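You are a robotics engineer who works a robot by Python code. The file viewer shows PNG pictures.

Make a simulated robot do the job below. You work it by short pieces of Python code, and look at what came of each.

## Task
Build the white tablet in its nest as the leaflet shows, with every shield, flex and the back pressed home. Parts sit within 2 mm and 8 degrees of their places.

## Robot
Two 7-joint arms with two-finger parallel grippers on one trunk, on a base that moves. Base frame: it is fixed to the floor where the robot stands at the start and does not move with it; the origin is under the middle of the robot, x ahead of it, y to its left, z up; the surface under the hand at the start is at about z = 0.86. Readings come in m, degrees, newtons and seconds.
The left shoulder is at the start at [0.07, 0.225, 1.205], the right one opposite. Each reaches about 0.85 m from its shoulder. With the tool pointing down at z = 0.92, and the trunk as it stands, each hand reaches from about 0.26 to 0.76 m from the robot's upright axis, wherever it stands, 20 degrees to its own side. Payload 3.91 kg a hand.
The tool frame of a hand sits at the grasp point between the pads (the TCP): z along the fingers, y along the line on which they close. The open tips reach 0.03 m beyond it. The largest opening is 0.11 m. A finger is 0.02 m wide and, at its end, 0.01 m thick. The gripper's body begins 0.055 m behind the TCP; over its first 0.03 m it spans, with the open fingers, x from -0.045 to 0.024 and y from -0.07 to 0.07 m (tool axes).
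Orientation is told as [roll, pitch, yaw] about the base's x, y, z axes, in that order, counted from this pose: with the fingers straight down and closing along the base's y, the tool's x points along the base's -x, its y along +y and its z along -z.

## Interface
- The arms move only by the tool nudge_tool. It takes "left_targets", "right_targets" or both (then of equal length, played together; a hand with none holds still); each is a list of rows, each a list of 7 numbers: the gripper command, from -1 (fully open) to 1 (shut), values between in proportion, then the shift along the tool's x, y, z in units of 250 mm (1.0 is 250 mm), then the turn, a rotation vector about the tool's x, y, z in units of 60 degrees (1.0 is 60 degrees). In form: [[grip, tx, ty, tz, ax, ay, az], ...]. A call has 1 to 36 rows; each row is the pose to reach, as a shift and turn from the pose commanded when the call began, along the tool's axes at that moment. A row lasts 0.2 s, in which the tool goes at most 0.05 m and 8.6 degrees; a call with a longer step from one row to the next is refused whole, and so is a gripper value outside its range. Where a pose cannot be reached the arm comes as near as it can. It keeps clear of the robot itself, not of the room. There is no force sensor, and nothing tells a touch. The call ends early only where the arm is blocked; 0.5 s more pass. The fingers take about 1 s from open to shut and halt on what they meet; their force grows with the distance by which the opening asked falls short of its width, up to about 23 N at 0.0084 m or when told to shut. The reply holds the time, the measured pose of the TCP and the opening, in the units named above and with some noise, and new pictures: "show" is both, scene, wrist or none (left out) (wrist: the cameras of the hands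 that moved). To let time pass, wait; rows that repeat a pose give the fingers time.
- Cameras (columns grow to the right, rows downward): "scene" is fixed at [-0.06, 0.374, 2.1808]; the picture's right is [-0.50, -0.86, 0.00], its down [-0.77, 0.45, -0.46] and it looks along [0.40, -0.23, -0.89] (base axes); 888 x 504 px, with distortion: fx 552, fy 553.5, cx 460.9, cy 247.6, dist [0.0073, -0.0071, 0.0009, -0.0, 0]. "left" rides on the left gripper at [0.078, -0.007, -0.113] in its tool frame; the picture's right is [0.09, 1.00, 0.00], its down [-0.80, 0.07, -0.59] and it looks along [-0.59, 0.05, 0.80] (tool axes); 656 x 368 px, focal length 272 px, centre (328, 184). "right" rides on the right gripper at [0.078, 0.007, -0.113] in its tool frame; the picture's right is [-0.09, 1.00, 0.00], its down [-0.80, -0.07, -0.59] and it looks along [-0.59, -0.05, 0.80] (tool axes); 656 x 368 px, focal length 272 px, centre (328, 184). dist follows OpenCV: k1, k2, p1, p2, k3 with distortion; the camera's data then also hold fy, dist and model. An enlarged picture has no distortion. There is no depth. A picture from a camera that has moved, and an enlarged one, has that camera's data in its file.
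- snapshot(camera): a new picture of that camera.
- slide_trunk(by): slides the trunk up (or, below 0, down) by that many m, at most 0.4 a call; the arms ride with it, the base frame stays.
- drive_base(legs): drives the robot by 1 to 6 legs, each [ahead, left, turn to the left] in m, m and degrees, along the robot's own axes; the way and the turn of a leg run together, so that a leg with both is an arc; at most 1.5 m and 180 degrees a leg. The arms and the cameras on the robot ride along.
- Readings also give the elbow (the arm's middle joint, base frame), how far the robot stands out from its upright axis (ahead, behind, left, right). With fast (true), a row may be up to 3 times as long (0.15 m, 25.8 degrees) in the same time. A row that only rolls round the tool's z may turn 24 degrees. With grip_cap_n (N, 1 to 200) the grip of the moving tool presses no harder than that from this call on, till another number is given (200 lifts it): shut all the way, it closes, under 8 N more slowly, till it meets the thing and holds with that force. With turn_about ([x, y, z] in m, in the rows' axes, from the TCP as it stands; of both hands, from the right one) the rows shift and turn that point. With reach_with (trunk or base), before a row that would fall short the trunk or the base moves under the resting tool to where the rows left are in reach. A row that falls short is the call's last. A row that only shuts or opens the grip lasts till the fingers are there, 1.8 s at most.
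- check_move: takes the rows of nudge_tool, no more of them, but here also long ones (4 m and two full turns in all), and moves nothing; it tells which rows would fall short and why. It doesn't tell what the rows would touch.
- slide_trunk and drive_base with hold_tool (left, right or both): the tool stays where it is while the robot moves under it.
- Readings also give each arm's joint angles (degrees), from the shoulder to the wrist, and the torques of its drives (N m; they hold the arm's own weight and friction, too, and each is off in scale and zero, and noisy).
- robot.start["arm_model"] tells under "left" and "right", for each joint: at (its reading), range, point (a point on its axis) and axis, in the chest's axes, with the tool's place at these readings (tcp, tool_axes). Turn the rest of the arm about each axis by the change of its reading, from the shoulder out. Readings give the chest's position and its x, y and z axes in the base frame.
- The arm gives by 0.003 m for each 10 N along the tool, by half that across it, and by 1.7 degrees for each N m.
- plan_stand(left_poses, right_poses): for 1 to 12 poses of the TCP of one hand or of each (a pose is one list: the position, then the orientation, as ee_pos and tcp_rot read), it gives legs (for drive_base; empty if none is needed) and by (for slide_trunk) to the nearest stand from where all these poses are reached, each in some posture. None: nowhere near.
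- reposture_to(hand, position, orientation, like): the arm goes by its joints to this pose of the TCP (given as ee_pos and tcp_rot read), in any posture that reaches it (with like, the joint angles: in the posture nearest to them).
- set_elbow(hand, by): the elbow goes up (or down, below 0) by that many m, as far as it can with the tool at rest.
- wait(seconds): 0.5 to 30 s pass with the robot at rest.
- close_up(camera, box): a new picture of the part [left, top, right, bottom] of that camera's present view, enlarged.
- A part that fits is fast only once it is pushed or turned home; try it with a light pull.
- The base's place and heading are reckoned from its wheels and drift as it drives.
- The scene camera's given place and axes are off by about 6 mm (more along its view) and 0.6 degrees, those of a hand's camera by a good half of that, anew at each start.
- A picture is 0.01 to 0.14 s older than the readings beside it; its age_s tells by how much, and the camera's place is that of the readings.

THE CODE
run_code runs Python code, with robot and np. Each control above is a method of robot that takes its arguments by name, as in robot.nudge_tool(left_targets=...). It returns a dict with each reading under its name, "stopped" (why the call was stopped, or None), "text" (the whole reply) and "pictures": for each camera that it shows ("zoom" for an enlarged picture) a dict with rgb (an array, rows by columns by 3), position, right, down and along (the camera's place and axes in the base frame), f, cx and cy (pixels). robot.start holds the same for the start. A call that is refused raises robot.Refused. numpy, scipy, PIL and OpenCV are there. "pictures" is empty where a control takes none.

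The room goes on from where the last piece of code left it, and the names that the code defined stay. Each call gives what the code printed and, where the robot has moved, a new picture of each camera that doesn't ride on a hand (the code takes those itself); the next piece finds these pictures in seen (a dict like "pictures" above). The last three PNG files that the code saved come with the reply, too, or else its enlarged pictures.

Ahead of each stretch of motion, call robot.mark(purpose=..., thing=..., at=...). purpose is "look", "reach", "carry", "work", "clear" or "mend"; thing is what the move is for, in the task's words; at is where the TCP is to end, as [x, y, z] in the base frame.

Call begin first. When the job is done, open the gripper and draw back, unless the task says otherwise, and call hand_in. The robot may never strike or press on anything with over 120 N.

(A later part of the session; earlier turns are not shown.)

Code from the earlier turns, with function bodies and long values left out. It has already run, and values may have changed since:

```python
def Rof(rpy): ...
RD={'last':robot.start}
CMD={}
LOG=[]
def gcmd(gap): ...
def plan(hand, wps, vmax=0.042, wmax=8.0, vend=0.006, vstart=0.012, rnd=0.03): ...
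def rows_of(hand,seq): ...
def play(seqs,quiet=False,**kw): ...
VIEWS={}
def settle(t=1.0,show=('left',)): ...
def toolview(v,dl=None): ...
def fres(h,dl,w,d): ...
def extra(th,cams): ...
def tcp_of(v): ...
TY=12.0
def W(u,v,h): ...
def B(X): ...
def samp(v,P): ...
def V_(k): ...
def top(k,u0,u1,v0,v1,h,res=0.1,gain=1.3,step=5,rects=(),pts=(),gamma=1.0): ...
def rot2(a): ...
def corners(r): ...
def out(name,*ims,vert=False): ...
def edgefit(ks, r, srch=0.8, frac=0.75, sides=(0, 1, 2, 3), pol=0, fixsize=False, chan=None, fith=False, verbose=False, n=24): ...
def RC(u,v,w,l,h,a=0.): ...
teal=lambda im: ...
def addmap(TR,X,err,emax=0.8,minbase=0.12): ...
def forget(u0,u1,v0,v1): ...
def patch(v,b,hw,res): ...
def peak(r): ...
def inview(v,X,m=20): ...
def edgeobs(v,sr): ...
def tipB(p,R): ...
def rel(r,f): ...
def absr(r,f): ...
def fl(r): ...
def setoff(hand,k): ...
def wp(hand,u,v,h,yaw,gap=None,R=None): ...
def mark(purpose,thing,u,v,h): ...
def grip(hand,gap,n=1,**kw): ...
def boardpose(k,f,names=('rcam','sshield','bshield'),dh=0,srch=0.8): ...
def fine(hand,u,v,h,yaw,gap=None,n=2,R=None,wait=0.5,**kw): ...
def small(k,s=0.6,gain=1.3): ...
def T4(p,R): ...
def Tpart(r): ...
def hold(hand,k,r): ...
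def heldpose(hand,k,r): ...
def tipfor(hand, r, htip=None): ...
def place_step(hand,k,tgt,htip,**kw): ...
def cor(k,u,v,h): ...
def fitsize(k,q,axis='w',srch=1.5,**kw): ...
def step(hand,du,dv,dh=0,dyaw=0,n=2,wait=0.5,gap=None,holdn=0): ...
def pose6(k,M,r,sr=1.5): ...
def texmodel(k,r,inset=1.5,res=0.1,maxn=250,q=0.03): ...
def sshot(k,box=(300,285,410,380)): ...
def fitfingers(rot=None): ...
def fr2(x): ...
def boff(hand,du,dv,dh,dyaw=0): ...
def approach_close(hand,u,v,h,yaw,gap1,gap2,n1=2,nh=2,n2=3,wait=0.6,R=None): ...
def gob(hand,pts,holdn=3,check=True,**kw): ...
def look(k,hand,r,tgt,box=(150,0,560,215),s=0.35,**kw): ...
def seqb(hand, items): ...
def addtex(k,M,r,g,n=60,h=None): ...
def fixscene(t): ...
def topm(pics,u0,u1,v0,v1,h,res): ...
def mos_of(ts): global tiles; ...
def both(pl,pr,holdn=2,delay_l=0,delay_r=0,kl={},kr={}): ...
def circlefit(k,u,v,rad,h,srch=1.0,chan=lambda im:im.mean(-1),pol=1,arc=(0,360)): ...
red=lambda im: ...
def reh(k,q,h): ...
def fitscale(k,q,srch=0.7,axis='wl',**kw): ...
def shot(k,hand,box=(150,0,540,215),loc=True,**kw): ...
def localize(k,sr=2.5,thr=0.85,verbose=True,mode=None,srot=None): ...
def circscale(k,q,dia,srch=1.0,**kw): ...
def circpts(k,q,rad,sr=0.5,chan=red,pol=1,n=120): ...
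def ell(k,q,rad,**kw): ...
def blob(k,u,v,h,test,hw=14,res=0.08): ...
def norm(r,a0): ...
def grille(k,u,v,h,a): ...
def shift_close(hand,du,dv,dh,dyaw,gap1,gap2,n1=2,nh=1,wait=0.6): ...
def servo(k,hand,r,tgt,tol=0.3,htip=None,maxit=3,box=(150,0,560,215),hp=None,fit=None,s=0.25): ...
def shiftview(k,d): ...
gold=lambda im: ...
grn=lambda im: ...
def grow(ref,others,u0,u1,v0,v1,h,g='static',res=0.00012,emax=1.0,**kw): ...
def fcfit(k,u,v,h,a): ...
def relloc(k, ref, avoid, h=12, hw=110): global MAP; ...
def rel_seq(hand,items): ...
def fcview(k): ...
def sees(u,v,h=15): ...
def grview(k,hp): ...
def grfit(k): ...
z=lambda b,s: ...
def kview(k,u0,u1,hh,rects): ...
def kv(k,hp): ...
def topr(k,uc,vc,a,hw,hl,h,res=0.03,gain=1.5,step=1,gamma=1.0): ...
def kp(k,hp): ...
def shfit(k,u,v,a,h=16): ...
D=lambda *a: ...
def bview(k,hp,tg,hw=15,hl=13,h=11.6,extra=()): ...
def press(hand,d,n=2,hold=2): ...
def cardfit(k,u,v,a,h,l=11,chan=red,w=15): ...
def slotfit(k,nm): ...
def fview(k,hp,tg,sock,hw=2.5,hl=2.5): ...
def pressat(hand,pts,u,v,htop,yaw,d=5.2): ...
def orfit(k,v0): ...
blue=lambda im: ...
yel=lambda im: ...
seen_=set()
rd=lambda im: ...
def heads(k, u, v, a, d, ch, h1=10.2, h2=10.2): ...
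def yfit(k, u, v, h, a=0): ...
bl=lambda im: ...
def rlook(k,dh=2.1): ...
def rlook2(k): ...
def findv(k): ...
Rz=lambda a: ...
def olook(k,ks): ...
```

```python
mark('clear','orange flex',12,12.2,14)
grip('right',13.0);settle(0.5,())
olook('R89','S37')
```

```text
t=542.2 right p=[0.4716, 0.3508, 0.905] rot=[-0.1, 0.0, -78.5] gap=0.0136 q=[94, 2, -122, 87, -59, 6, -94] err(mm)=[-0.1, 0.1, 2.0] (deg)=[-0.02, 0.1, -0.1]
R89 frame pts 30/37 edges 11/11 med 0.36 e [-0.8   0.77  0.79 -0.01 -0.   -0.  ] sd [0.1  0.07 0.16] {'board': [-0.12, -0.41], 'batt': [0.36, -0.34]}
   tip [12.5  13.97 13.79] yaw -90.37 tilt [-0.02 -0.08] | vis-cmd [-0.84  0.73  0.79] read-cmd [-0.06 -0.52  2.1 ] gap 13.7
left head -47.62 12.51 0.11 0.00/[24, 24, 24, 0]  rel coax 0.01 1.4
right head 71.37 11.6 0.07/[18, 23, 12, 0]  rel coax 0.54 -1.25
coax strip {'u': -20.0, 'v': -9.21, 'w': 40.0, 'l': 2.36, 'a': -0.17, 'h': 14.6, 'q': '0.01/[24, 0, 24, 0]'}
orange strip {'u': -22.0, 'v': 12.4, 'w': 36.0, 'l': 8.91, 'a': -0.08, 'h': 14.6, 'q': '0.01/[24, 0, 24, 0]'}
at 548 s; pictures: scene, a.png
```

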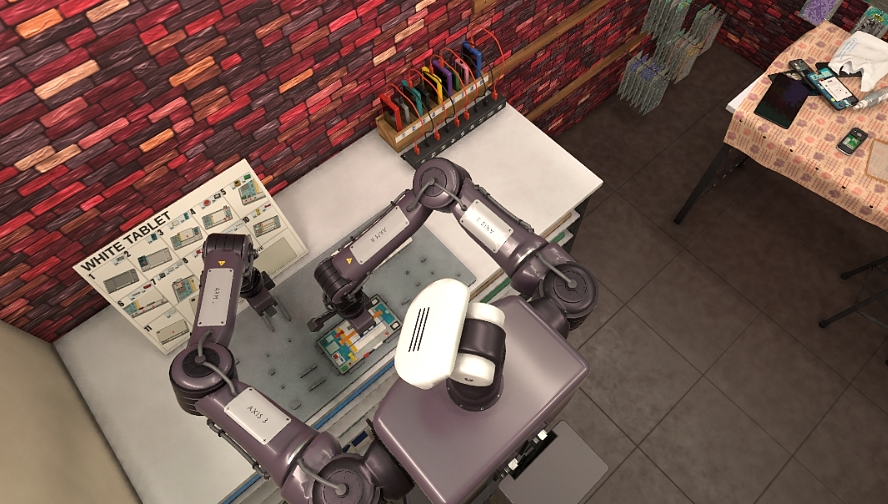

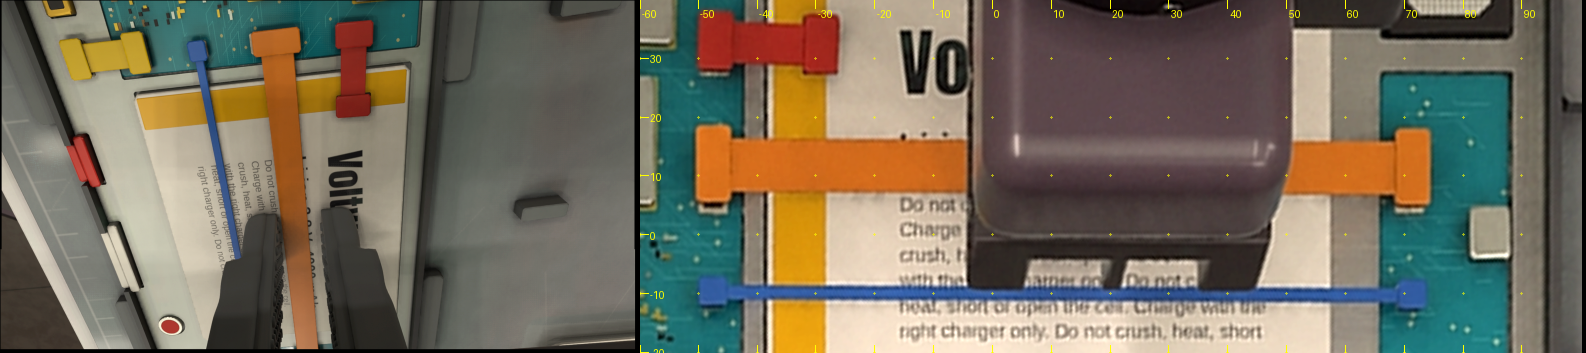

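```python
mark('mend','orange flex',12.5,10.2,14)
c=CMD['right']
sq=[(c['p']+D(0,-1.6,0.3),Rz(-0.3)@c['R'],c['g']),(c['p']+D(0,-2.8,0.3),Rz(-0.3)@c['R'],gcmd(0.010)),(c['p']+D(0,-3.6,0.3),Rz(-0.3)@c['R'],gcmd(0.010))]
play({'right':sq});settle(0.5,())
def olook(k,ks):
    shot(k,'right');sshot(ks,(315,293,402,375));v0=findv(k)
    v=VIEWS[ks];vs=np.arange(-16,26,0.1);im=samp(v,W(np.full_like(vs,71.5)[None],vs[None],15.2)).astype(float)[0];v1=vs[(im[:,0]-im[:,2])>90].mean();a0=np.degrees((v1-v0)/119)
    v2=vs[(im[:,2]-im[:,1])>35].mean()
    out('a',small(k,0.27,1.1),top(ks,-60,100,-20,40,15,0.17,gain=1.4,step=10))
    A=edgefit(k,RC(-47.3,v0,6,13,15.2,a0),srch=1.5,sides=(0,1,2),chan=yel,pol=1,fixsize=True)
    C=edgefit(k,RC(-47.3,-8.8,5,5,15.2,0),srch=0.9,chan=bl,pol=1,fixsize=True)
    A2=edgefit(ks,RC(71.5,v1,6,13,15.2,a0),srch=1.5,sides=(0,1,2),chan=yel,pol=1,fixsize=True)
    C2=edgefit(ks,RC(71.3,v2,5,5,15.2,0),srch=1.2,sides=(0,1,2),chan=bl,pol=1,fixsize=True)
    print('left head',A['u'],A['v'],A['a'],A['q'],' rel coax',round(A['u']-C['u'],2),round(A['v']-C['v']-20.35,2))
    print('right head',A2['u'],A2['v'],A2['q'],' rel coax',round(A2['u']-C2['u'],2),round(A2['v']-C2['v']-19.7,2))
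    print('coax strip',edgefit(k,RC(-20,-8.8,40,2.4,14.6,0),srch=0.9,chan=blue,pol=1,sides=(0,2)))
    print('orange strip',edgefit(k,RC(-22,v0+25.3*np.radians(a0),36,9,14.6,a0),srch=0.9,chan=yel,pol=1,sides=(0,2)))
olook('R90','S38')
```

```text
t=548.5 right p=[0.4699, 0.3506, 0.9039] rot=[0.1, 0.0, -78.4] gap=0.0091 q=[94, 2, -122, 88, -59, 5, -93] err(mm)=[1.7, 0.6, 0.6] (deg)=[0.02, -0.1, 0.3]
R90 frame pts 37/45 edges 11/11 med 0.39 e [-0.23 -0.02 -0.02 -0.02 -0.01  0.1 ] sd [0.1  0.07 0.16] {'board': [-0.13, -0.37], 'batt': [0.27, -0.29]}
   tip [12.18 10.88 13.88] yaw -90.42 tilt [-0.01 -0.02] | vis-cmd [-1.13  1.24  0.58] read-cmd [-0.24  1.78  0.6 ] gap 9.1
left head -47.71 11.18 0.07 0.02/[24, 23, 24, 0]  rel coax -0.08 -0.06
right head 71.24 10.0 0.08/[15, 22, 13, 0]  rel coax 0.03 0.39
coax strip {'u': -20.0, 'v': -9.19, 'w': 40.0, 'l': 2.35, 'a': -0.18, 'h': 14.6, 'q': '0.01/[24, 0, 24, 0]'}
orange strip {'u': -22.0, 'v': 11.04, 'w': 36.0, 'l': 8.91, 'a': -0.14, 'h': 14.6, 'q': '0.01/[24, 0, 24, 0]'}
at 549 s; pictures: scene, a.png
```

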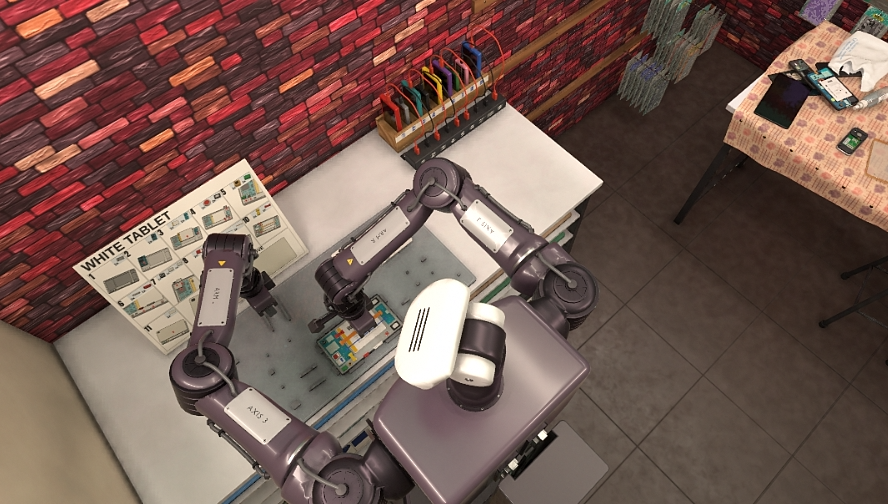

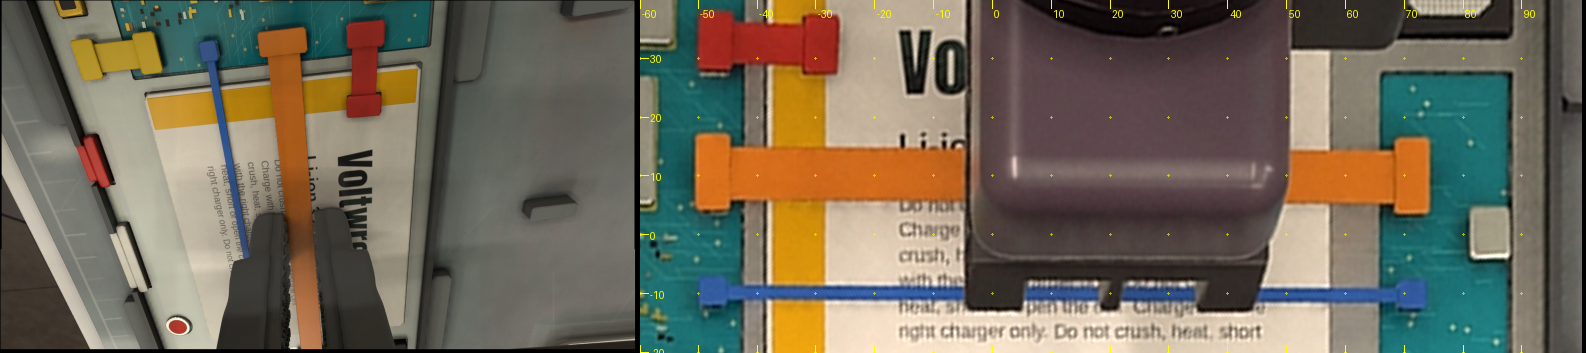

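```python
mark('clear','orange flex',12.2,10.9,14)
grip('right',13.2);settle(0.5,())
olook('R91','S39')
```

```text
t=549.8 right p=[0.4701, 0.3506, 0.9039] rot=[0.1, 0.0, -78.5] gap=0.0124 q=[94, 2, -122, 88, -59, 5, -93] err(mm)=[1.9, 0.6, 0.6] (deg)=[0.02, -0.1, 0.2]
R91 frame pts 37/45 edges 11/11 med 0.32 e [-0.26 -0.01 -0.06 -0.02 -0.01  0.1 ] sd [0.1  0.07 0.17] {'board': [-0.12, -0.37], 'batt': [0.27, -0.3]}
   tip [12.21 11.11 13.84] yaw -90.49 tilt [ 0.12 -0.04] | vis-cmd [-1.11  1.4   0.54] read-cmd [-0.2   1.98  0.6 ] gap 12.4
left head -47.7 11.17 0.06 0.02/[24, 23, 24, 0]  rel coax -0.08 -0.06
right head 71.25 9.96 0.08/[14, 24, 16, 0]  rel coax 0.06 0.38
coax strip {'u': -20.0, 'v': -9.21, 'w': 40.0, 'l': 2.36, 'a': -0.2, 'h': 14.6, 'q': '0.01/[24, 0, 24, 0]'}
orange strip {'u': -22.0, 'v': 11.01, 'w': 36.0, 'l': 8.93, 'a': -0.2, 'h': 14.6, 'q': '0.01/[24, 0, 24, 0]'}
at 551 s; pictures: scene, a.png
```

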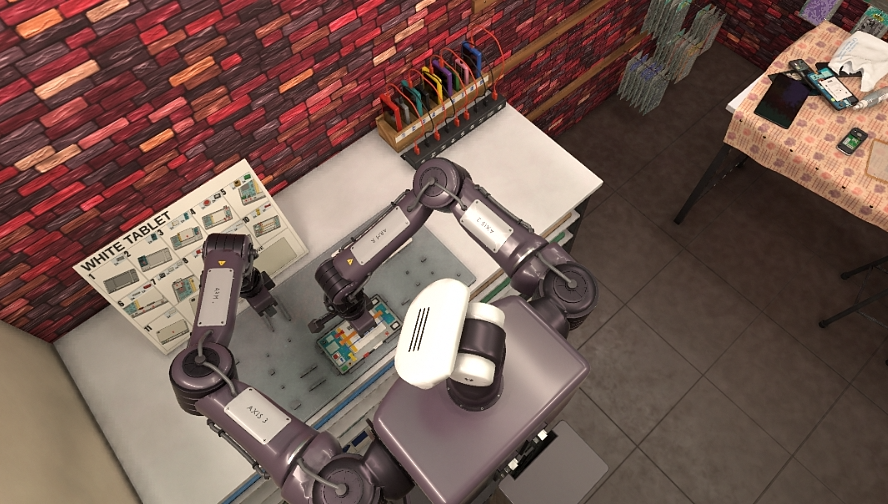

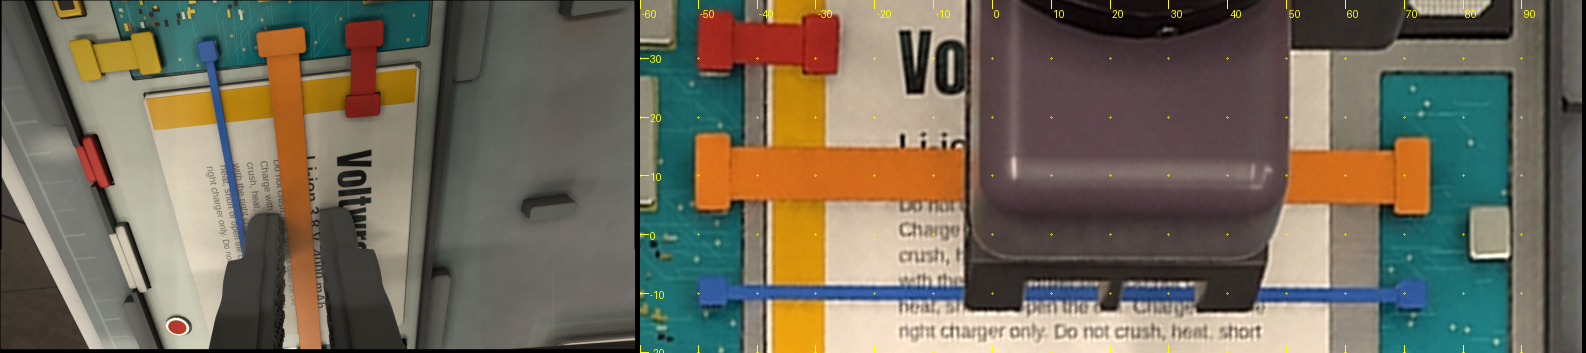

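```python
boff('right',-1.2,-0.3,0.3)
mark('work','orange flex',70,11,15)
r=pressat('right',[(12.1,10.9,22,269.5,13.2),(45,11,26,270,3)],70,11,15.2,270,d=4.6)
shot('R92','right')
sshot('S40',(315,293,402,375))
out('a',small('R92',0.27,1.1),top('S40',-60,100,-20,40,15,0.17,gain=1.4,step=10))
for u0 in (10,):
    print(edgefit('S40',RC(u0,10,76,9,15.0,0),srch=1.5,frac=0.95,sides=(0,2),chan=yel,pol=1))
    print(edgefit('S40',RC(u0,-10,76,2.4,15.0,0),srch=1.0,frac=0.95,sides=(0,2),chan=blue,pol=1))
```

```text
t=553.3 right p=[0.4814, 0.2932, 0.9063] rot=[0.1, -0.4, -77.9] gap=0.0001 q=[96, 11, -124, 95, -57, 3, -97] err(mm)=[-0.5, -0.5, 6.0] (deg)=[-0.37, -0.18, 0.1]
R92 frame pts 33/33 edges 8/13 med 0.21 e [-0.74 -0.75 -0.31 -0.    0.   -0.02] sd [0.09 0.14 0.17] {'batt': [0.41, -0.51]}
   tip [71.9  11.1  14.98] yaw -89.94 tilt [ 0.11 -0.37] | vis-cmd [ 0.51 -0.25  4.68] read-cmd [ 0.4  -0.55  6.  ] gap 0.1
{'u': 10.0, 'v': 10.21, 'w': 76.0, 'l': 9.01, 'a': -0.27, 'h': 15.0, 'q': '0.04/[23, 0, 24, 0]'}
{'u': 10.0, 'v': -9.8, 'w': 76.0, 'l': 2.35, 'a': -0.12, 'h': 15.0, 'q': '0.04/[24, 0, 24, 0]'}
at 554 s; pictures: scene, a.png
```

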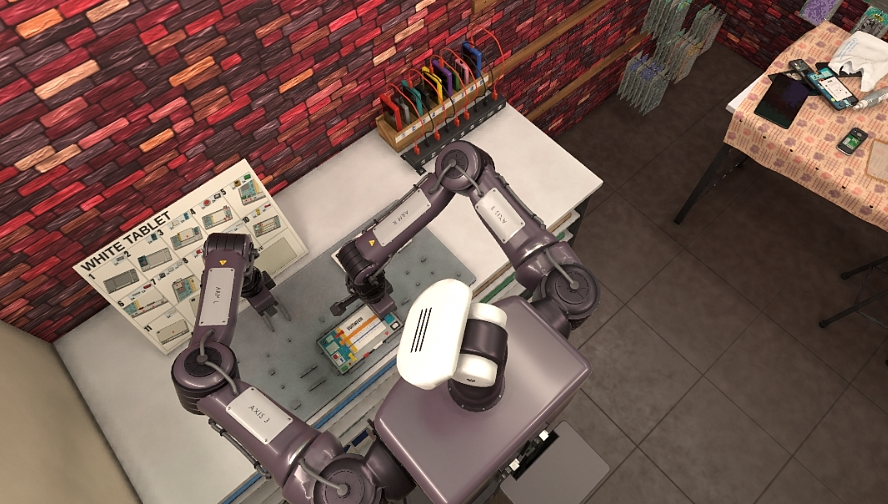

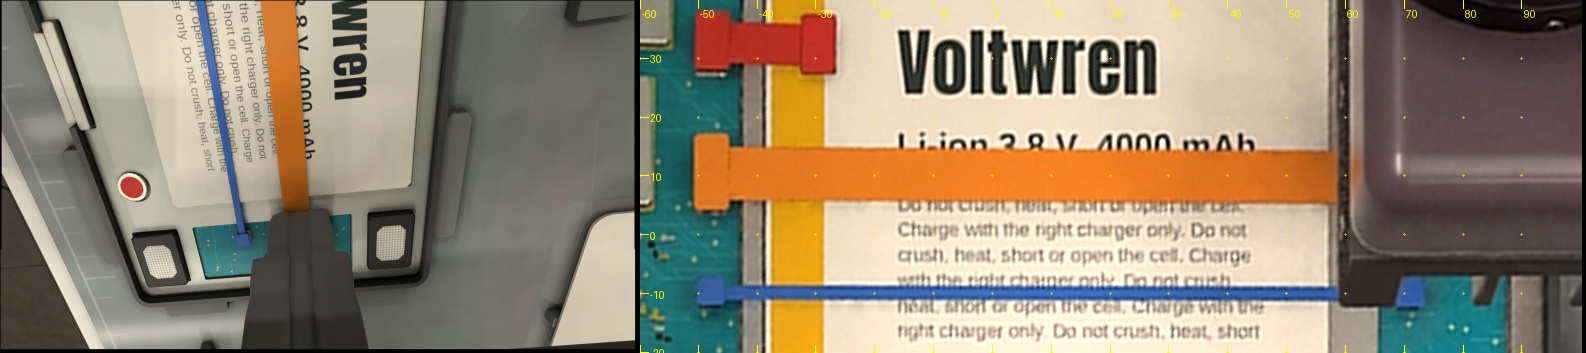

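```python
boff('right',-0.8,-0.3,0.5)
mark('work','orange flex',-47.3,11.2,15)
r=pressat('right',[(70.4,11,24,270,0),(10,11.2,27,270,0)],-47.3,11.2,15.2,270,d=4.6)
shot('R93','right')
sshot('S41',(315,293,402,375))
out('a',small('R93',0.27,1.1),top('S41',-60,100,-20,40,15,0.17,gain=1.4,step=10))
for u0 in (28,):
    print(edgefit('S41',RC(u0,10,76,9,15.0,0),srch=1.8,frac=0.95,sides=(0,2),chan=yel,pol=1))
    print(edgefit('S41',RC(u0,-10,76,2.4,15.0,0),srch=1.0,frac=0.95,sides=(0,2),chan=blue,pol=1))
```

```text
t=557.1 right p=[0.4545, 0.4094, 0.9051] rot=[-0.1, -0.1, -77.8] gap=0.0001 q=[92, -8, -120, 77, -61, 8, -93] err(mm)=[-3.1, 0.5, 5.0] (deg)=[-0.12, 0.08, 0.2]
R93 frame pts 37/40 edges 29/30 med 0.40 e [ 0.07  0.1   0.23 -0.03  0.02 -0.02] sd [0.06 0.06 0.1 ] {'board': [-0.31, -0.31]}
   tip [-47.07  10.28  15.09] yaw -89.97 tilt [-0.07 -0.21] | vis-cmd [-0.67 -1.18  4.99] read-cmd [-1.15 -2.9   5.  ] gap 0.1
{'u': 28.0, 'v': 10.63, 'w': 76.0, 'l': 8.99, 'a': 0.01, 'h': 15.0, 'q': '0.05/[24, 0, 20, 0]'}
{'u': 28.0, 'v': -9.36, 'w': 76.0, 'l': 2.39, 'a': 0.2, 'h': 15.0, 'q': '0.03/[21, 0, 23, 0]'}
at 559 s; pictures: scene, a.png
```

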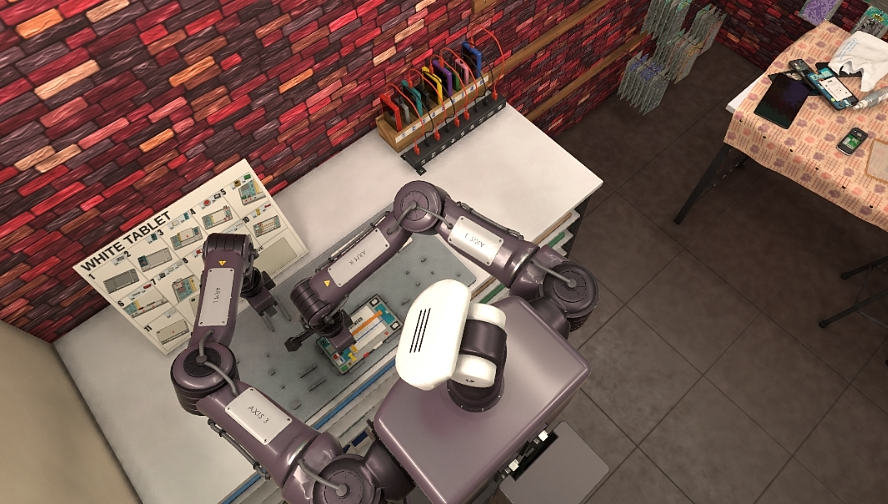

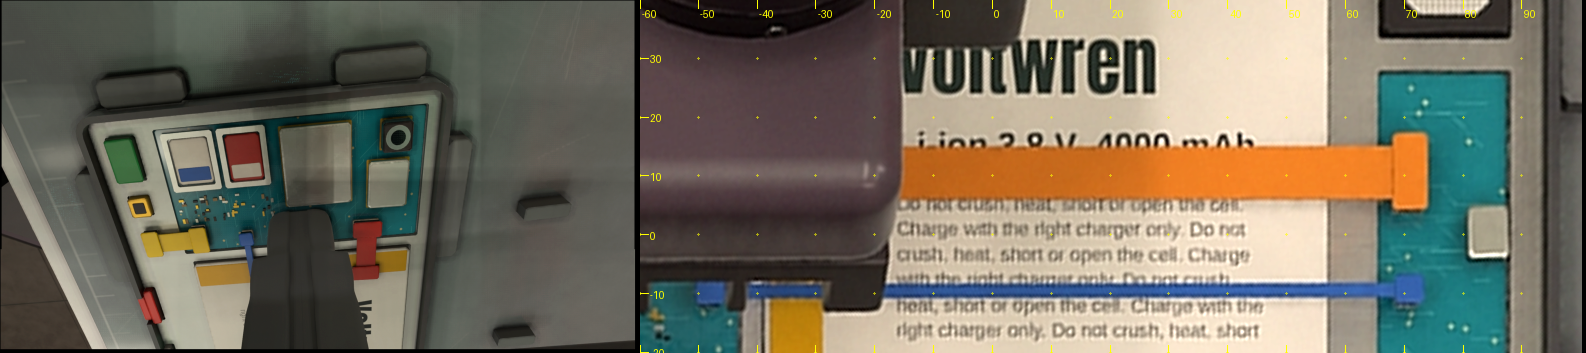

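```python
boff('right',-0.8,-1.0,0.5)
mark('work','red flex',-29.5,33,15)
r=pressat('right',[(-47.3,10.5,23,270,0)],-29.5,33,15.2,270,d=4.6)
shot('R94','right')
out('a',small('R94',0.3,1.1),top('R94',-58,-30,-50,42,15.2,0.15,gain=1.6,step=5))
for nm,r_,kw in (('red',RC(-47.5,33.5,6,10,15.2,0),dict(chan=rd,sides=(0,1,2))),('or',RC(-47.5,11.2,6,13,15.2,0),dict(chan=yel,sides=(0,1,2))),('coax',RC(-47.5,-9,5,5,15.2,0),dict(chan=bl)),('yel',RC(-48.7,-25.8,10,6,15.2,0),dict(chan=yel,sides=(1,2,3)))):
    print(nm,edgefit('R94',r_,srch=1.0,pol=1,fixsize=True,**kw))
```

```text
t=560.6 right p=[0.482, 0.3987, 0.9069] rot=[0.0, 0.0, -77.8] gap=0.0001 q=[92, -6, -121, 75, -60, 10, -97] err(mm)=[-1.3, 2.6, 6.8] (deg)=[0.0, 0.0, 0.2]
R94 frame pts 31/36 edges 29/30 med 0.40 e [ 0.82  0.44  1.1  -0.01  0.01  0.02] sd [0.06 0.06 0.11] {'board': [-0.33, -0.15]}
   tip [-30.47  33.97  15.49] yaw -89.98 tilt [ 0.1  -0.08] | vis-cmd [-1.82 -0.08  5.39] read-cmd [-2.77 -0.73  6.8 ] gap 0.1
red {'u': -47.62, 'v': 33.82, 'w': 6.0, 'l': 10.0, 'a': -1.28, 'h': 15.2, 'q': '0.05/[24, 24, 24, 0]'}
or {'u': -47.74, 'v': 11.28, 'w': 6.0, 'l': 13.0, 'a': 0.62, 'h': 15.2, 'q': '0.02/[24, 24, 24, 0]'}
coax {'u': -47.8, 'v': -8.78, 'w': 5.0, 'l': 5.0, 'a': 1.14, 'h': 15.2, 'q': '0.02/[24, 24, 24, 24]'}
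yel {'u': -48.81, 'v': -25.48, 'w': 10.0, 'l': 6.0, 'a': 0.54, 'h': 15.2, 'q': '0.00/[0, 24, 24, 24]'}
at 567 s; pictures: scene, a.png
```

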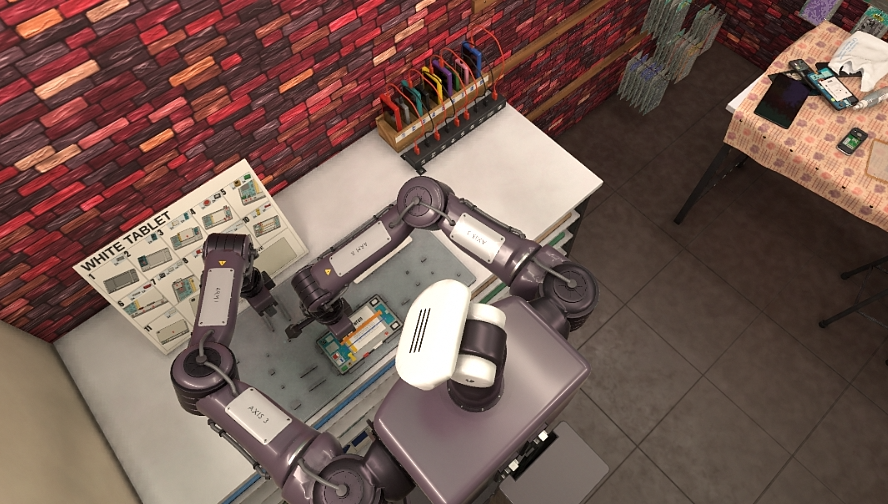

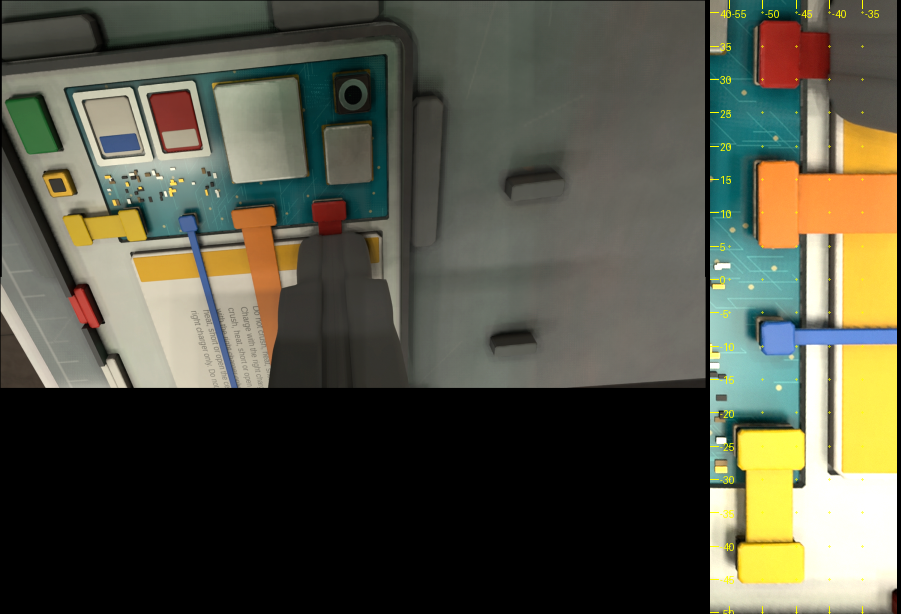

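```python
print(sees(85,210,16)[:10]);print(sees(75,168,16)[:10]);print(sees(260,168,16)[:10])
shot('L107','left',box=(150,100,540,368),loc=False)
out('a',top('S0',50,290,95,240,15.8,0.2,gain=1.2,step=10))
out('b',top('R71',60,280,95,240,15.8,0.25,gain=1.2,step=10),top('S0',65,110,190,230,15.8,0.08,gain=1.2,step=5))
out('c',small('L107',0.4,1.2))
```

```text
[('S1', 1486, [-187.0, -714.0, 1290.0]), ('S0', 1486, [-187.0, -714.0, 1290.0]), ('S5', 1486, [-187.0, -714.0, 1290.0]), ('S7', 1486, [-187.0, -714.0, 1290.0])]
[('R2', 307, [-37.0, -171.0, 253.0]), ('L1', 536, [-343.0, -180.0, 372.0]), ('S1', 1465, [-177.0, -672.0, 1290.0]), ('S0', 1465, [-177.0, -672.0, 1290.0]), ('S5', 1465, [-177.0, -672.0, 1290.0]), ('S7', 1465, [-177.0, -672.0, 1290.0])]
[('R69', 166, [103.0, 18.0, 130.0]), ('R70', 167, [103.0, 19.0, 130.0]), ('R68', 169, [102.0, 20.0, 134.0]), ('R66', 184, [106.0, 20.0, 149.0]), ('R67', 184, [105.0, 20.0, 150.0]), ('R71', 263, [-160.0, -120.0, 171.0]), ('R2', 377, [-222.0, -171.0, 253.0]), ('R1', 458, [-53.0, -186.0, 416.0]), ('S1', 1498, [-362.0, -672.0, 1290.0]), ('S0', 1498, [-362.0, -672.0, 1290.0])]
at 577 s; pictures: a.png, b.png, c.png
```

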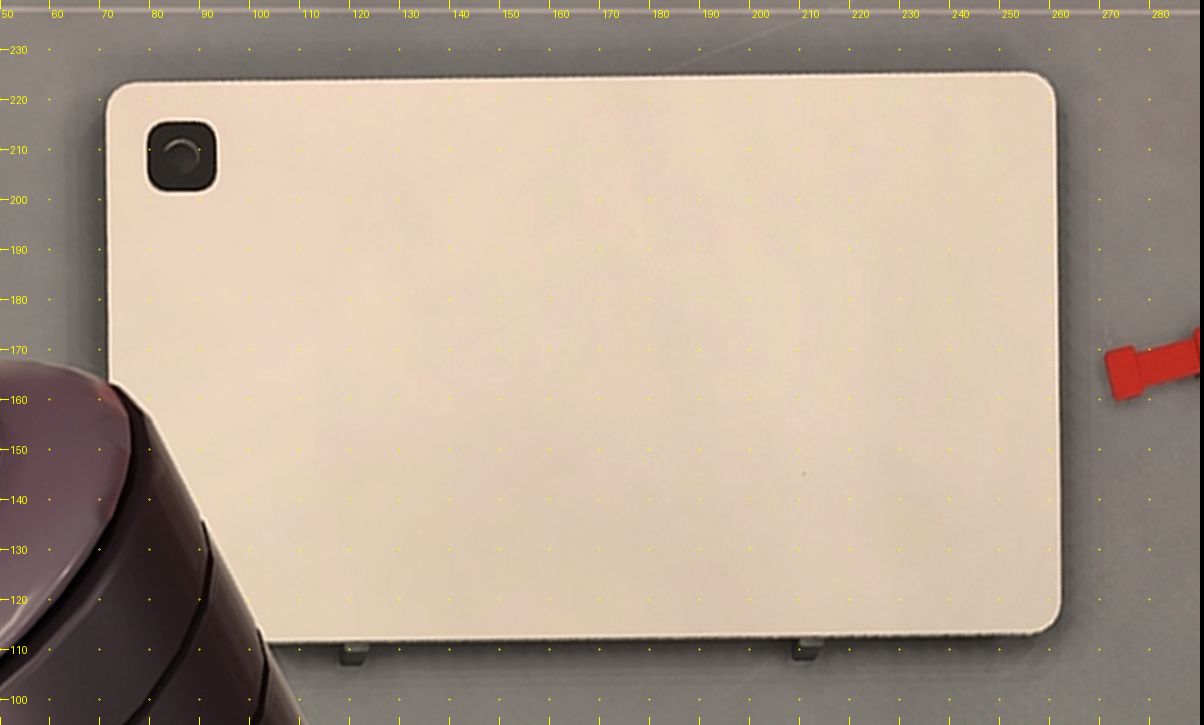

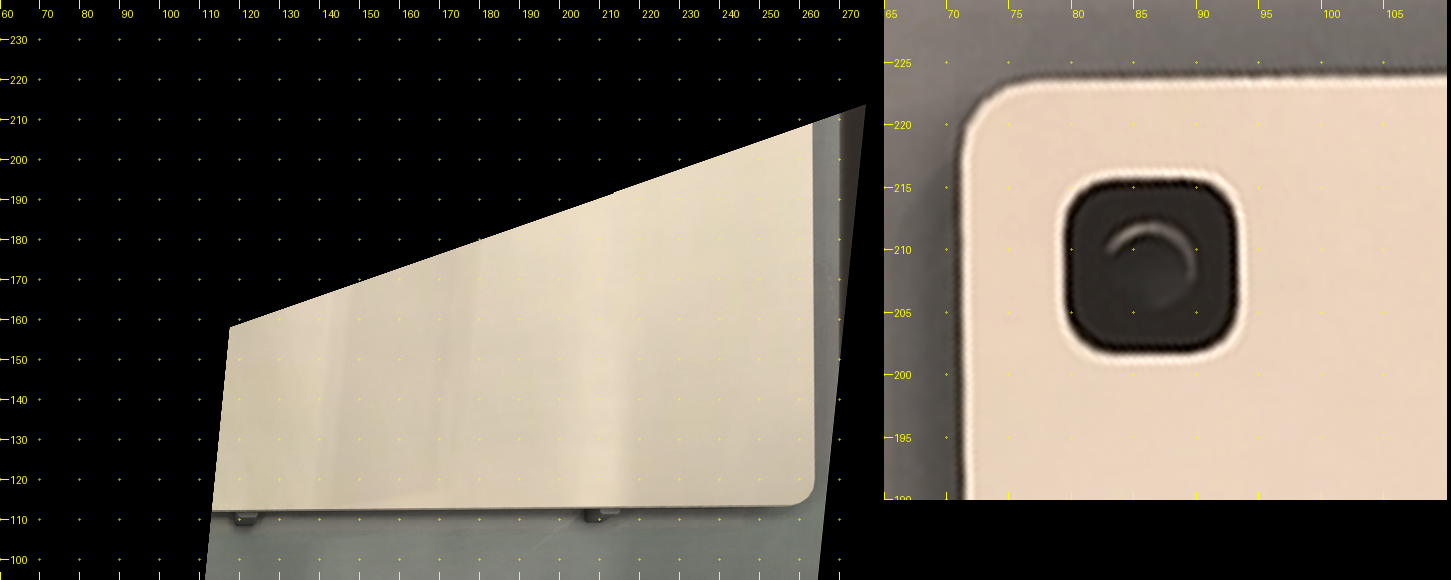

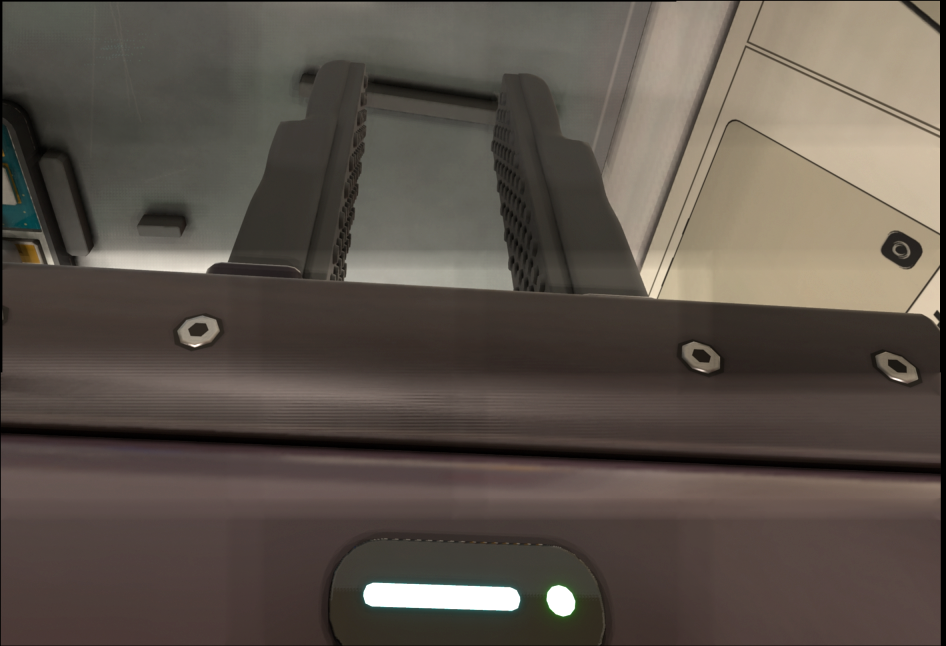

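```python
for k in ('R66','R68','R70'):
    print(k,edgefit(k,RC(166.7,168.4,190,112,15.8,0.63),srch=2.5,sides=(1,),pol=1,fixsize=True,frac=0.3))
sshot('S42',(300,200,430,380))
out('a',top('S42',-130,310,-70,245,14.5,0.4,gain=1.3,step=20),top('S7',0,310,60,245,14.5,0.4,gain=1.3,step=20))
def pose(u,v,h,yaw):
    R=Rof([0,0,yaw+TY]);return list(W(u,v,h)-R[:,2]*0.03)+[0,0,((yaw+TY+180)%360)-180]
print(robot.plan_stand(left_poses=[pose(56,167,12,270.6),pose(-104,0,17,270),pose(-20,85,40,270)],right_poses=[pose(278,169,12,90.6),pose(106,0,17,90),pose(190,85,40,90)])['text'][:400])
```

```text
R66 {'u': 167.27, 'v': 168.4, 'w': 190.0, 'l': 112.0, 'a': 0.45, 'h': 15.8, 'q': '0.00/[0, 17, 0, 0]'}
R68 {'u': 167.45, 'v': 168.41, 'w': 190.0, 'l': 112.0, 'a': 0.54, 'h': 15.8, 'q': '0.00/[0, 14, 0, 0]'}
R70 {'u': 167.04, 'v': 168.4, 'w': 190.0, 'l': 112.0, 'a': 0.33, 'h': 15.8, 'q': '0.02/[0, 11, 0, 0]'}
legs: [[0.0, -0.075, 0.0]]
by: -0.2
at 582 s; pictures: scene, a.png
```

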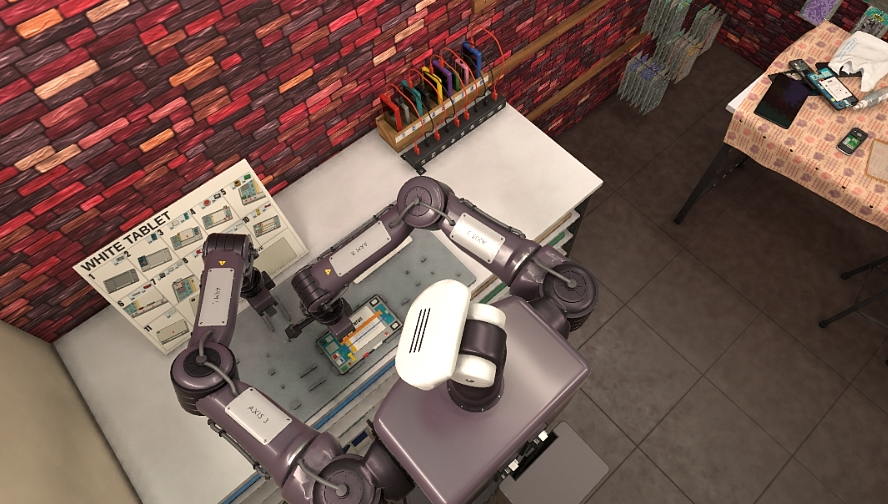

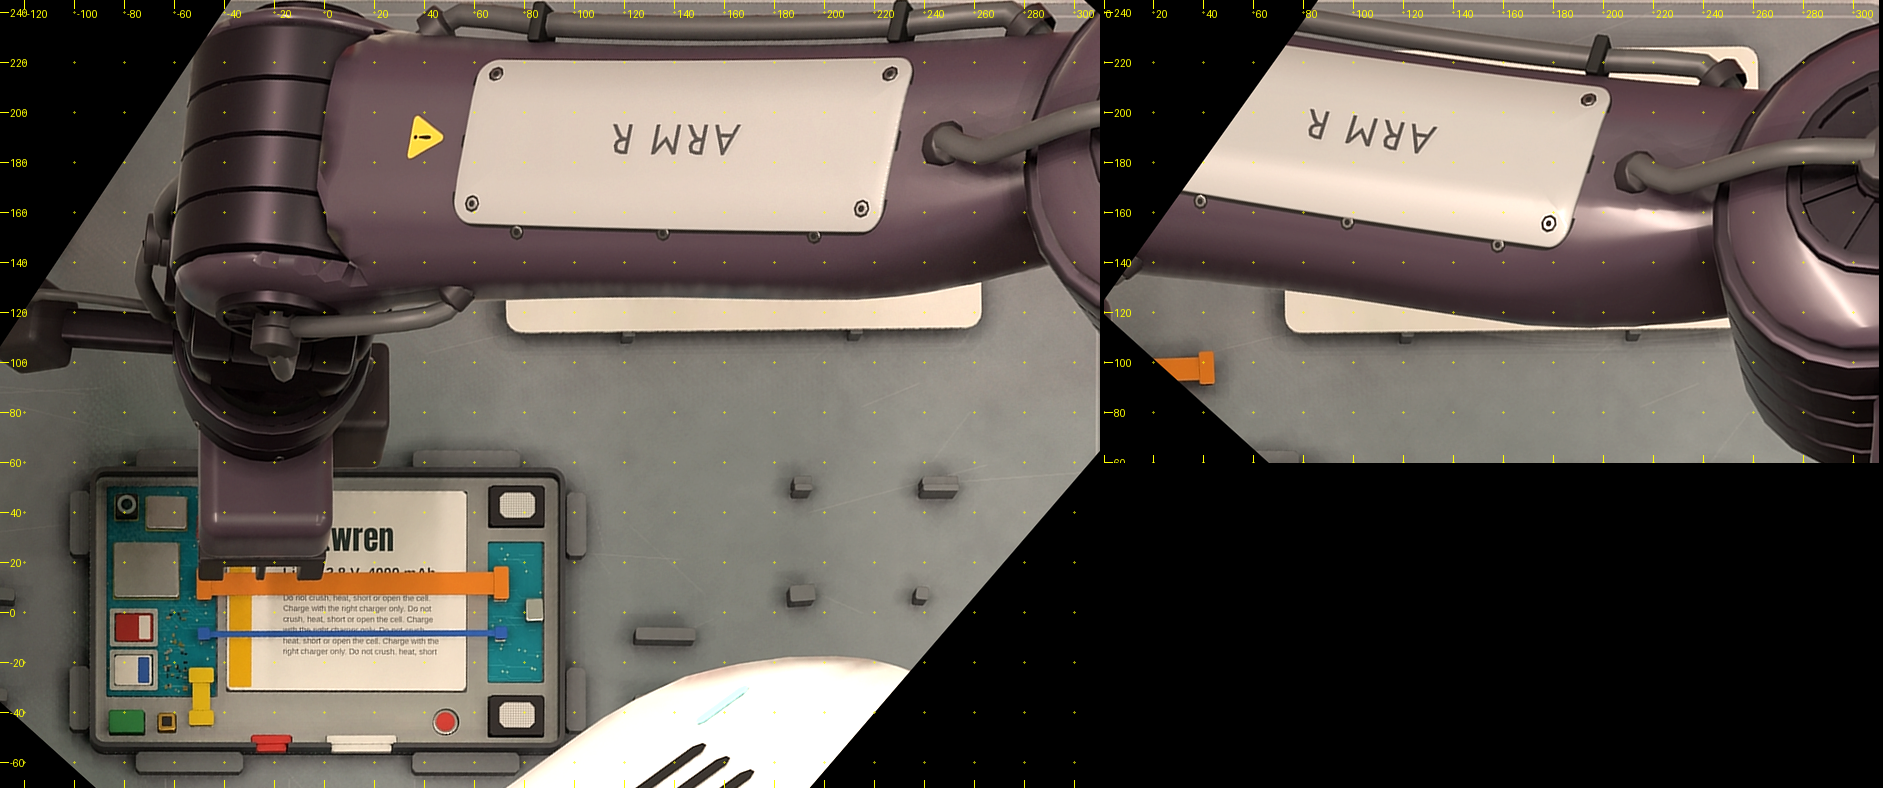

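```python
def tst(hand,pts):
    s=plan(hand,[wp(hand,*p) for p in pts],vmax=0.1,wmax=20,vend=0.1,vstart=0.1)
    print(hand,pts[-1],len(s),robot.check_move(**{hand+'_targets':rows_of(hand,s)})['text'][:700])
tst('left',[(56,167,40,270.6,60),(56,167,12,270.6,60)])
tst('left',[(56,167,40,270.6,60),(56,167,12,270.6,60),(62,167,40,270.6),(-104,0,40,270),(-104,0,17,270)])
tst('right',[(-30,33,45,270),(120,100,50,180),(278,169,40,90.6,60),(278,169,12,90.6,60)])
tst('right',[(-30,33,45,270),(120,100,50,180),(278,169,40,90.6,60),(106,0,40,90,60),(106,0,17,90,60)])
for p in (pose(56,167,12,270.6),pose(-104,0,17,270)): print(robot.plan_stand(left_poses=[p])['text'])
for p in (pose(278,169,12,90.6),pose(106,0,17,90)): print(robot.plan_stand(right_poses=[p])['text'])
r=RD['last'];print(r['chest position'],B(np.array(r['chest position'])),r['trunk travel left (down, up)'],r['stands out'],r['robot x, y, heading'])
out('a',small('S42',0.2))
```

```text
left (56, 167, 12, 270.6, 60) 3 left hand would fall short: row 2, 3 (row 2: the arm would meet the other arm; short by 0.016 m and 0.0 degrees; the last pose is in reach with the trunk moved by -0.1 m; with reach_with the robot looks for a place from which the rows are in reach)
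left (-104, 0, 17, 270) 5 left hand would fall short: row 2, 3, 4, 5 (row 2: the arm would meet the other arm; short by 0.065 m and 0.0 degrees; the last pose is in reach with the trunk moved by -0.25 m; with reach_with the robot looks for a place from which the rows are in reach)
right (278, 169, 12, 90.6, 60) 10 every row is in reach
right (106, 0, 17, 90, 60) 12 right hand would fall short: row 12 (row 12: joint 3, 7 at its end (1 is at the shoulder); short by 0.02 m and 96.0 degrees; another posture of the arm reaches the last pose; with reach_with the robot looks for a place from which the rows are in reach)
legs: [[0.0, 0.0, -15.0]]
by: -0.1
legs: [[0.0, -0.075, 0.0]]
by: 0.0
legs: []
by: -0.2
legs: []
by: 0.0
[0.0548, 0.2389, 1.3044] [  36.01765169 -417.81883486  444.4       ] [-0.799, 0.141] [0.665, 0.265, 0.374, 0.285] [0.0495, 0.2401, 12.1]
at 587 s; pictures: scene, a.png
```

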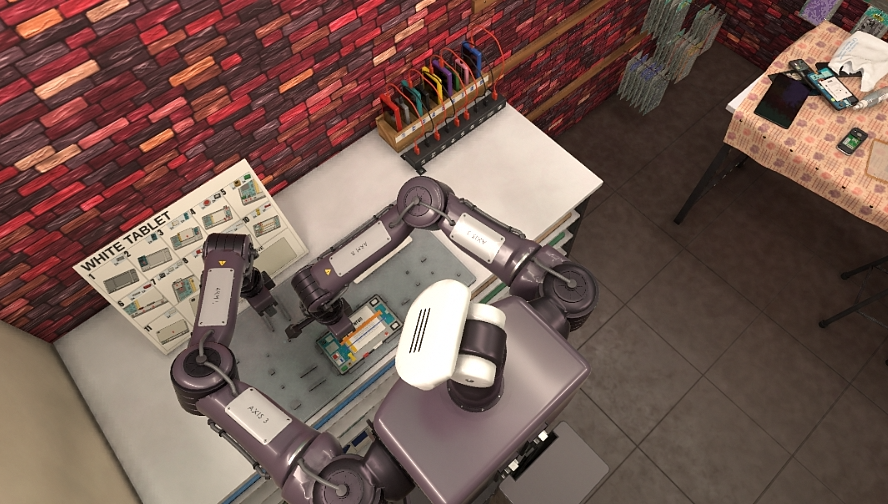

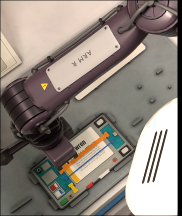

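```python
am=robot.start['arm_model']
for h in ('left','right'): print(h,[ (j['range']) for j in (am[h]['joints'] if isinstance(am[h],dict) and 'joints' in am[h] else [])] or am[h])
def seqs2(items):
    L=[];R_=[]
    for l,r_,n in items:
        L.append(l+(n,));R_.append(r_+(n,))
    return seqb('left',L),seqb('right',R_)
for yawr in (90,):
    sl,sr=seqs2([((-130,185,55,270,60),(-30,33,45,270,0),1),((-130,185,55,270,60),(278,169,40,yawr+0.6,60),10),((56,167,40,270.6,60),(278,169,20,yawr+0.6,60),4),((62,167,12,270.6,60),(272,169,12,yawr+0.6,60),1),((62,167,35,270.6,60),(272,169,35,yawr+0.6,60),1),((-104,0,35,270,60),(106,0,35,yawr,60),12),((-104,0,17,270,60),(106,0,17,yawr,60),2)])
    print(len(sl),robot.check_move(left_targets=rows_of('left',sl),right_targets=rows_of('right',sr))['text'])
for r in LOG:
    if 'right_tcp_rot' in r and 70<r['right_tcp_rot'][2]<135 and B(np.array(r['right_ee_pos']))[0]<260:
        key=tuple((B(np.array(r['right_ee_pos']))/20).round())
        if key not in seen_: seen_.add(key);print(round(r['clock']),B(np.array(r['right_ee_pos'])).round(),round(r['right_tcp_rot'][2]-12),np.round(r['right_joint angles']).astype(int).tolist())
out('a',small('S42',0.1))
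```

```text
left {'at': [14.0, 131.99, 3.09, 121.58, -81.69, 44.35, 120.88], 'range': [[-66.0, 170.0], [-23.0, 147.0], [-147.0, 147.0], [2.0, 144.0], [-84.0, 84.0], [-115.0, 115.0], [-172.0, 172.0]], 'point': [[0.0665, 0.1528, 0.0007], [0.0665, 0.2228, 0.0008], [0.0518, 0.2896, 0.0593], [0.0366, 0.4447, 0.2014], [0.301, 0.3374, 0.1872], [0.3281, 0.3825, 0.1338], [0.3284, 0.3826, 0.0788]], 'axis': [[0.0, -1.0, -0.0018], [0.9696, -0.0004, 0.2447], [0.1637, -0.7421, -0.65], [0.2339, 0.6693, -0.7052], [-0.3624, -0.6131, -0.702], [-0.8589, 0.5121, -0.0038], [-0.0054, -0.0016, 1.0]], 'slides': [False, False, False, False, False, False, False], 'tcp': [0.3291, 0.3828, -0.0562], 'tool_axes': [[-1.0, -0.0013, -0.0054], [-0.0014, 1.0, 0.0016], [0.0054, 0.0016, -1.0]]}
right {'at': [153.45, 0.42, -129.57, 95.69, -43.49, 59.47, -172.13], 'range': [[-66.0, 170.0], [-23.0, 147.0], [-147.0, 147.0], [2.0, 144.0], [-84.0, 84.0], [-115.0, 115.0], [-172.0, 172.0]], 'point': [[0.0665, -0.1572, 0.0001], [0.0665, -0.2272, 0.0], [0.1065, -0.228, 0.0806], [0.2113, -0.2145, 0.2632], [0.3713, 0.0059, 0.1767], [0.4355, 0.0148, 0.139], [0.4358, 0.015, 0.084]], 'axis': [[0.0, -1.0, -0.0018], [0.8958, 0.0008, -0.4444], [0.4444, -0.009, 0.8958], [-0.6884, 0.6364, 0.3479], [0.499, 0.0674, 0.864], [-0.1371, 0.9906, 0.0019], [0.0049, 0.0026, -1.0]], 'slides': [False, False, False, False, False, False, False], 'tcp': [0.4364, 0.0153, -0.051], 'tool_axes': [[-1.0, -0.0001, -0.0049], [-0.0001, 1.0, 0.0026], [0.0049, 0.0026, -1.0]]}
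31 right hand would fall short: row 29, 30, 31 (row 29: joint 3, 7 at its end (1 is at the shoulder); short by 0.004 m and 93.0 degrees; another posture of the arm reaches the last pose; with reach_with the robot looks for a place from which the rows are in reach)
at 590 s; pictures: scene, a.png
```

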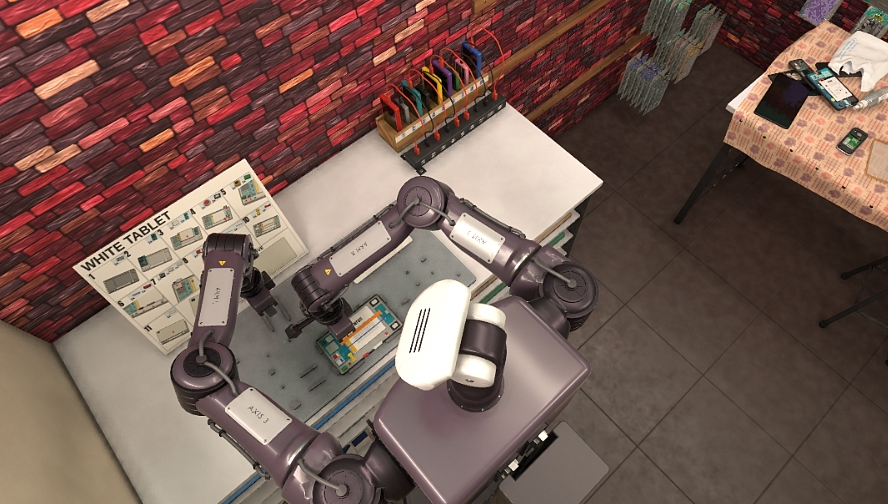

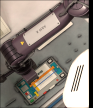

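```python
yawr=91
sl,sr=seqs2([((-130,185,55,270,60),(-30,33,45,270,0),1),((-130,185,55,270,60),(278,169,40,yawr+0.6,60),10),((56,167,40,270.6,60),(278,169,20,yawr+0.6,60),4),((62,167,12,270.6,60),(272,169,12,yawr+0.6,60),1),((62,167,35,270.6,60),(272,169,35,yawr+0.6,60),1),((-104,0,35,270,60),(106,0,35,yawr,60),12),((-104,0,17,270,60),(106,0,17,yawr,60),2)])
print(len(sl),robot.check_move(left_targets=rows_of('left',sl),right_targets=rows_of('right',sr))['text'])
for k in ('S0','S1','S5'): pass
out('a',top('S0',-130,310,60,260,14.5,0.4,gain=1.3,step=20),top('S1',-130,310,60,260,14.5,0.4,gain=1.3,step=20),vert=True)
```

```text
31 every row is in reach
at 593 s; pictures: scene, a.png
```

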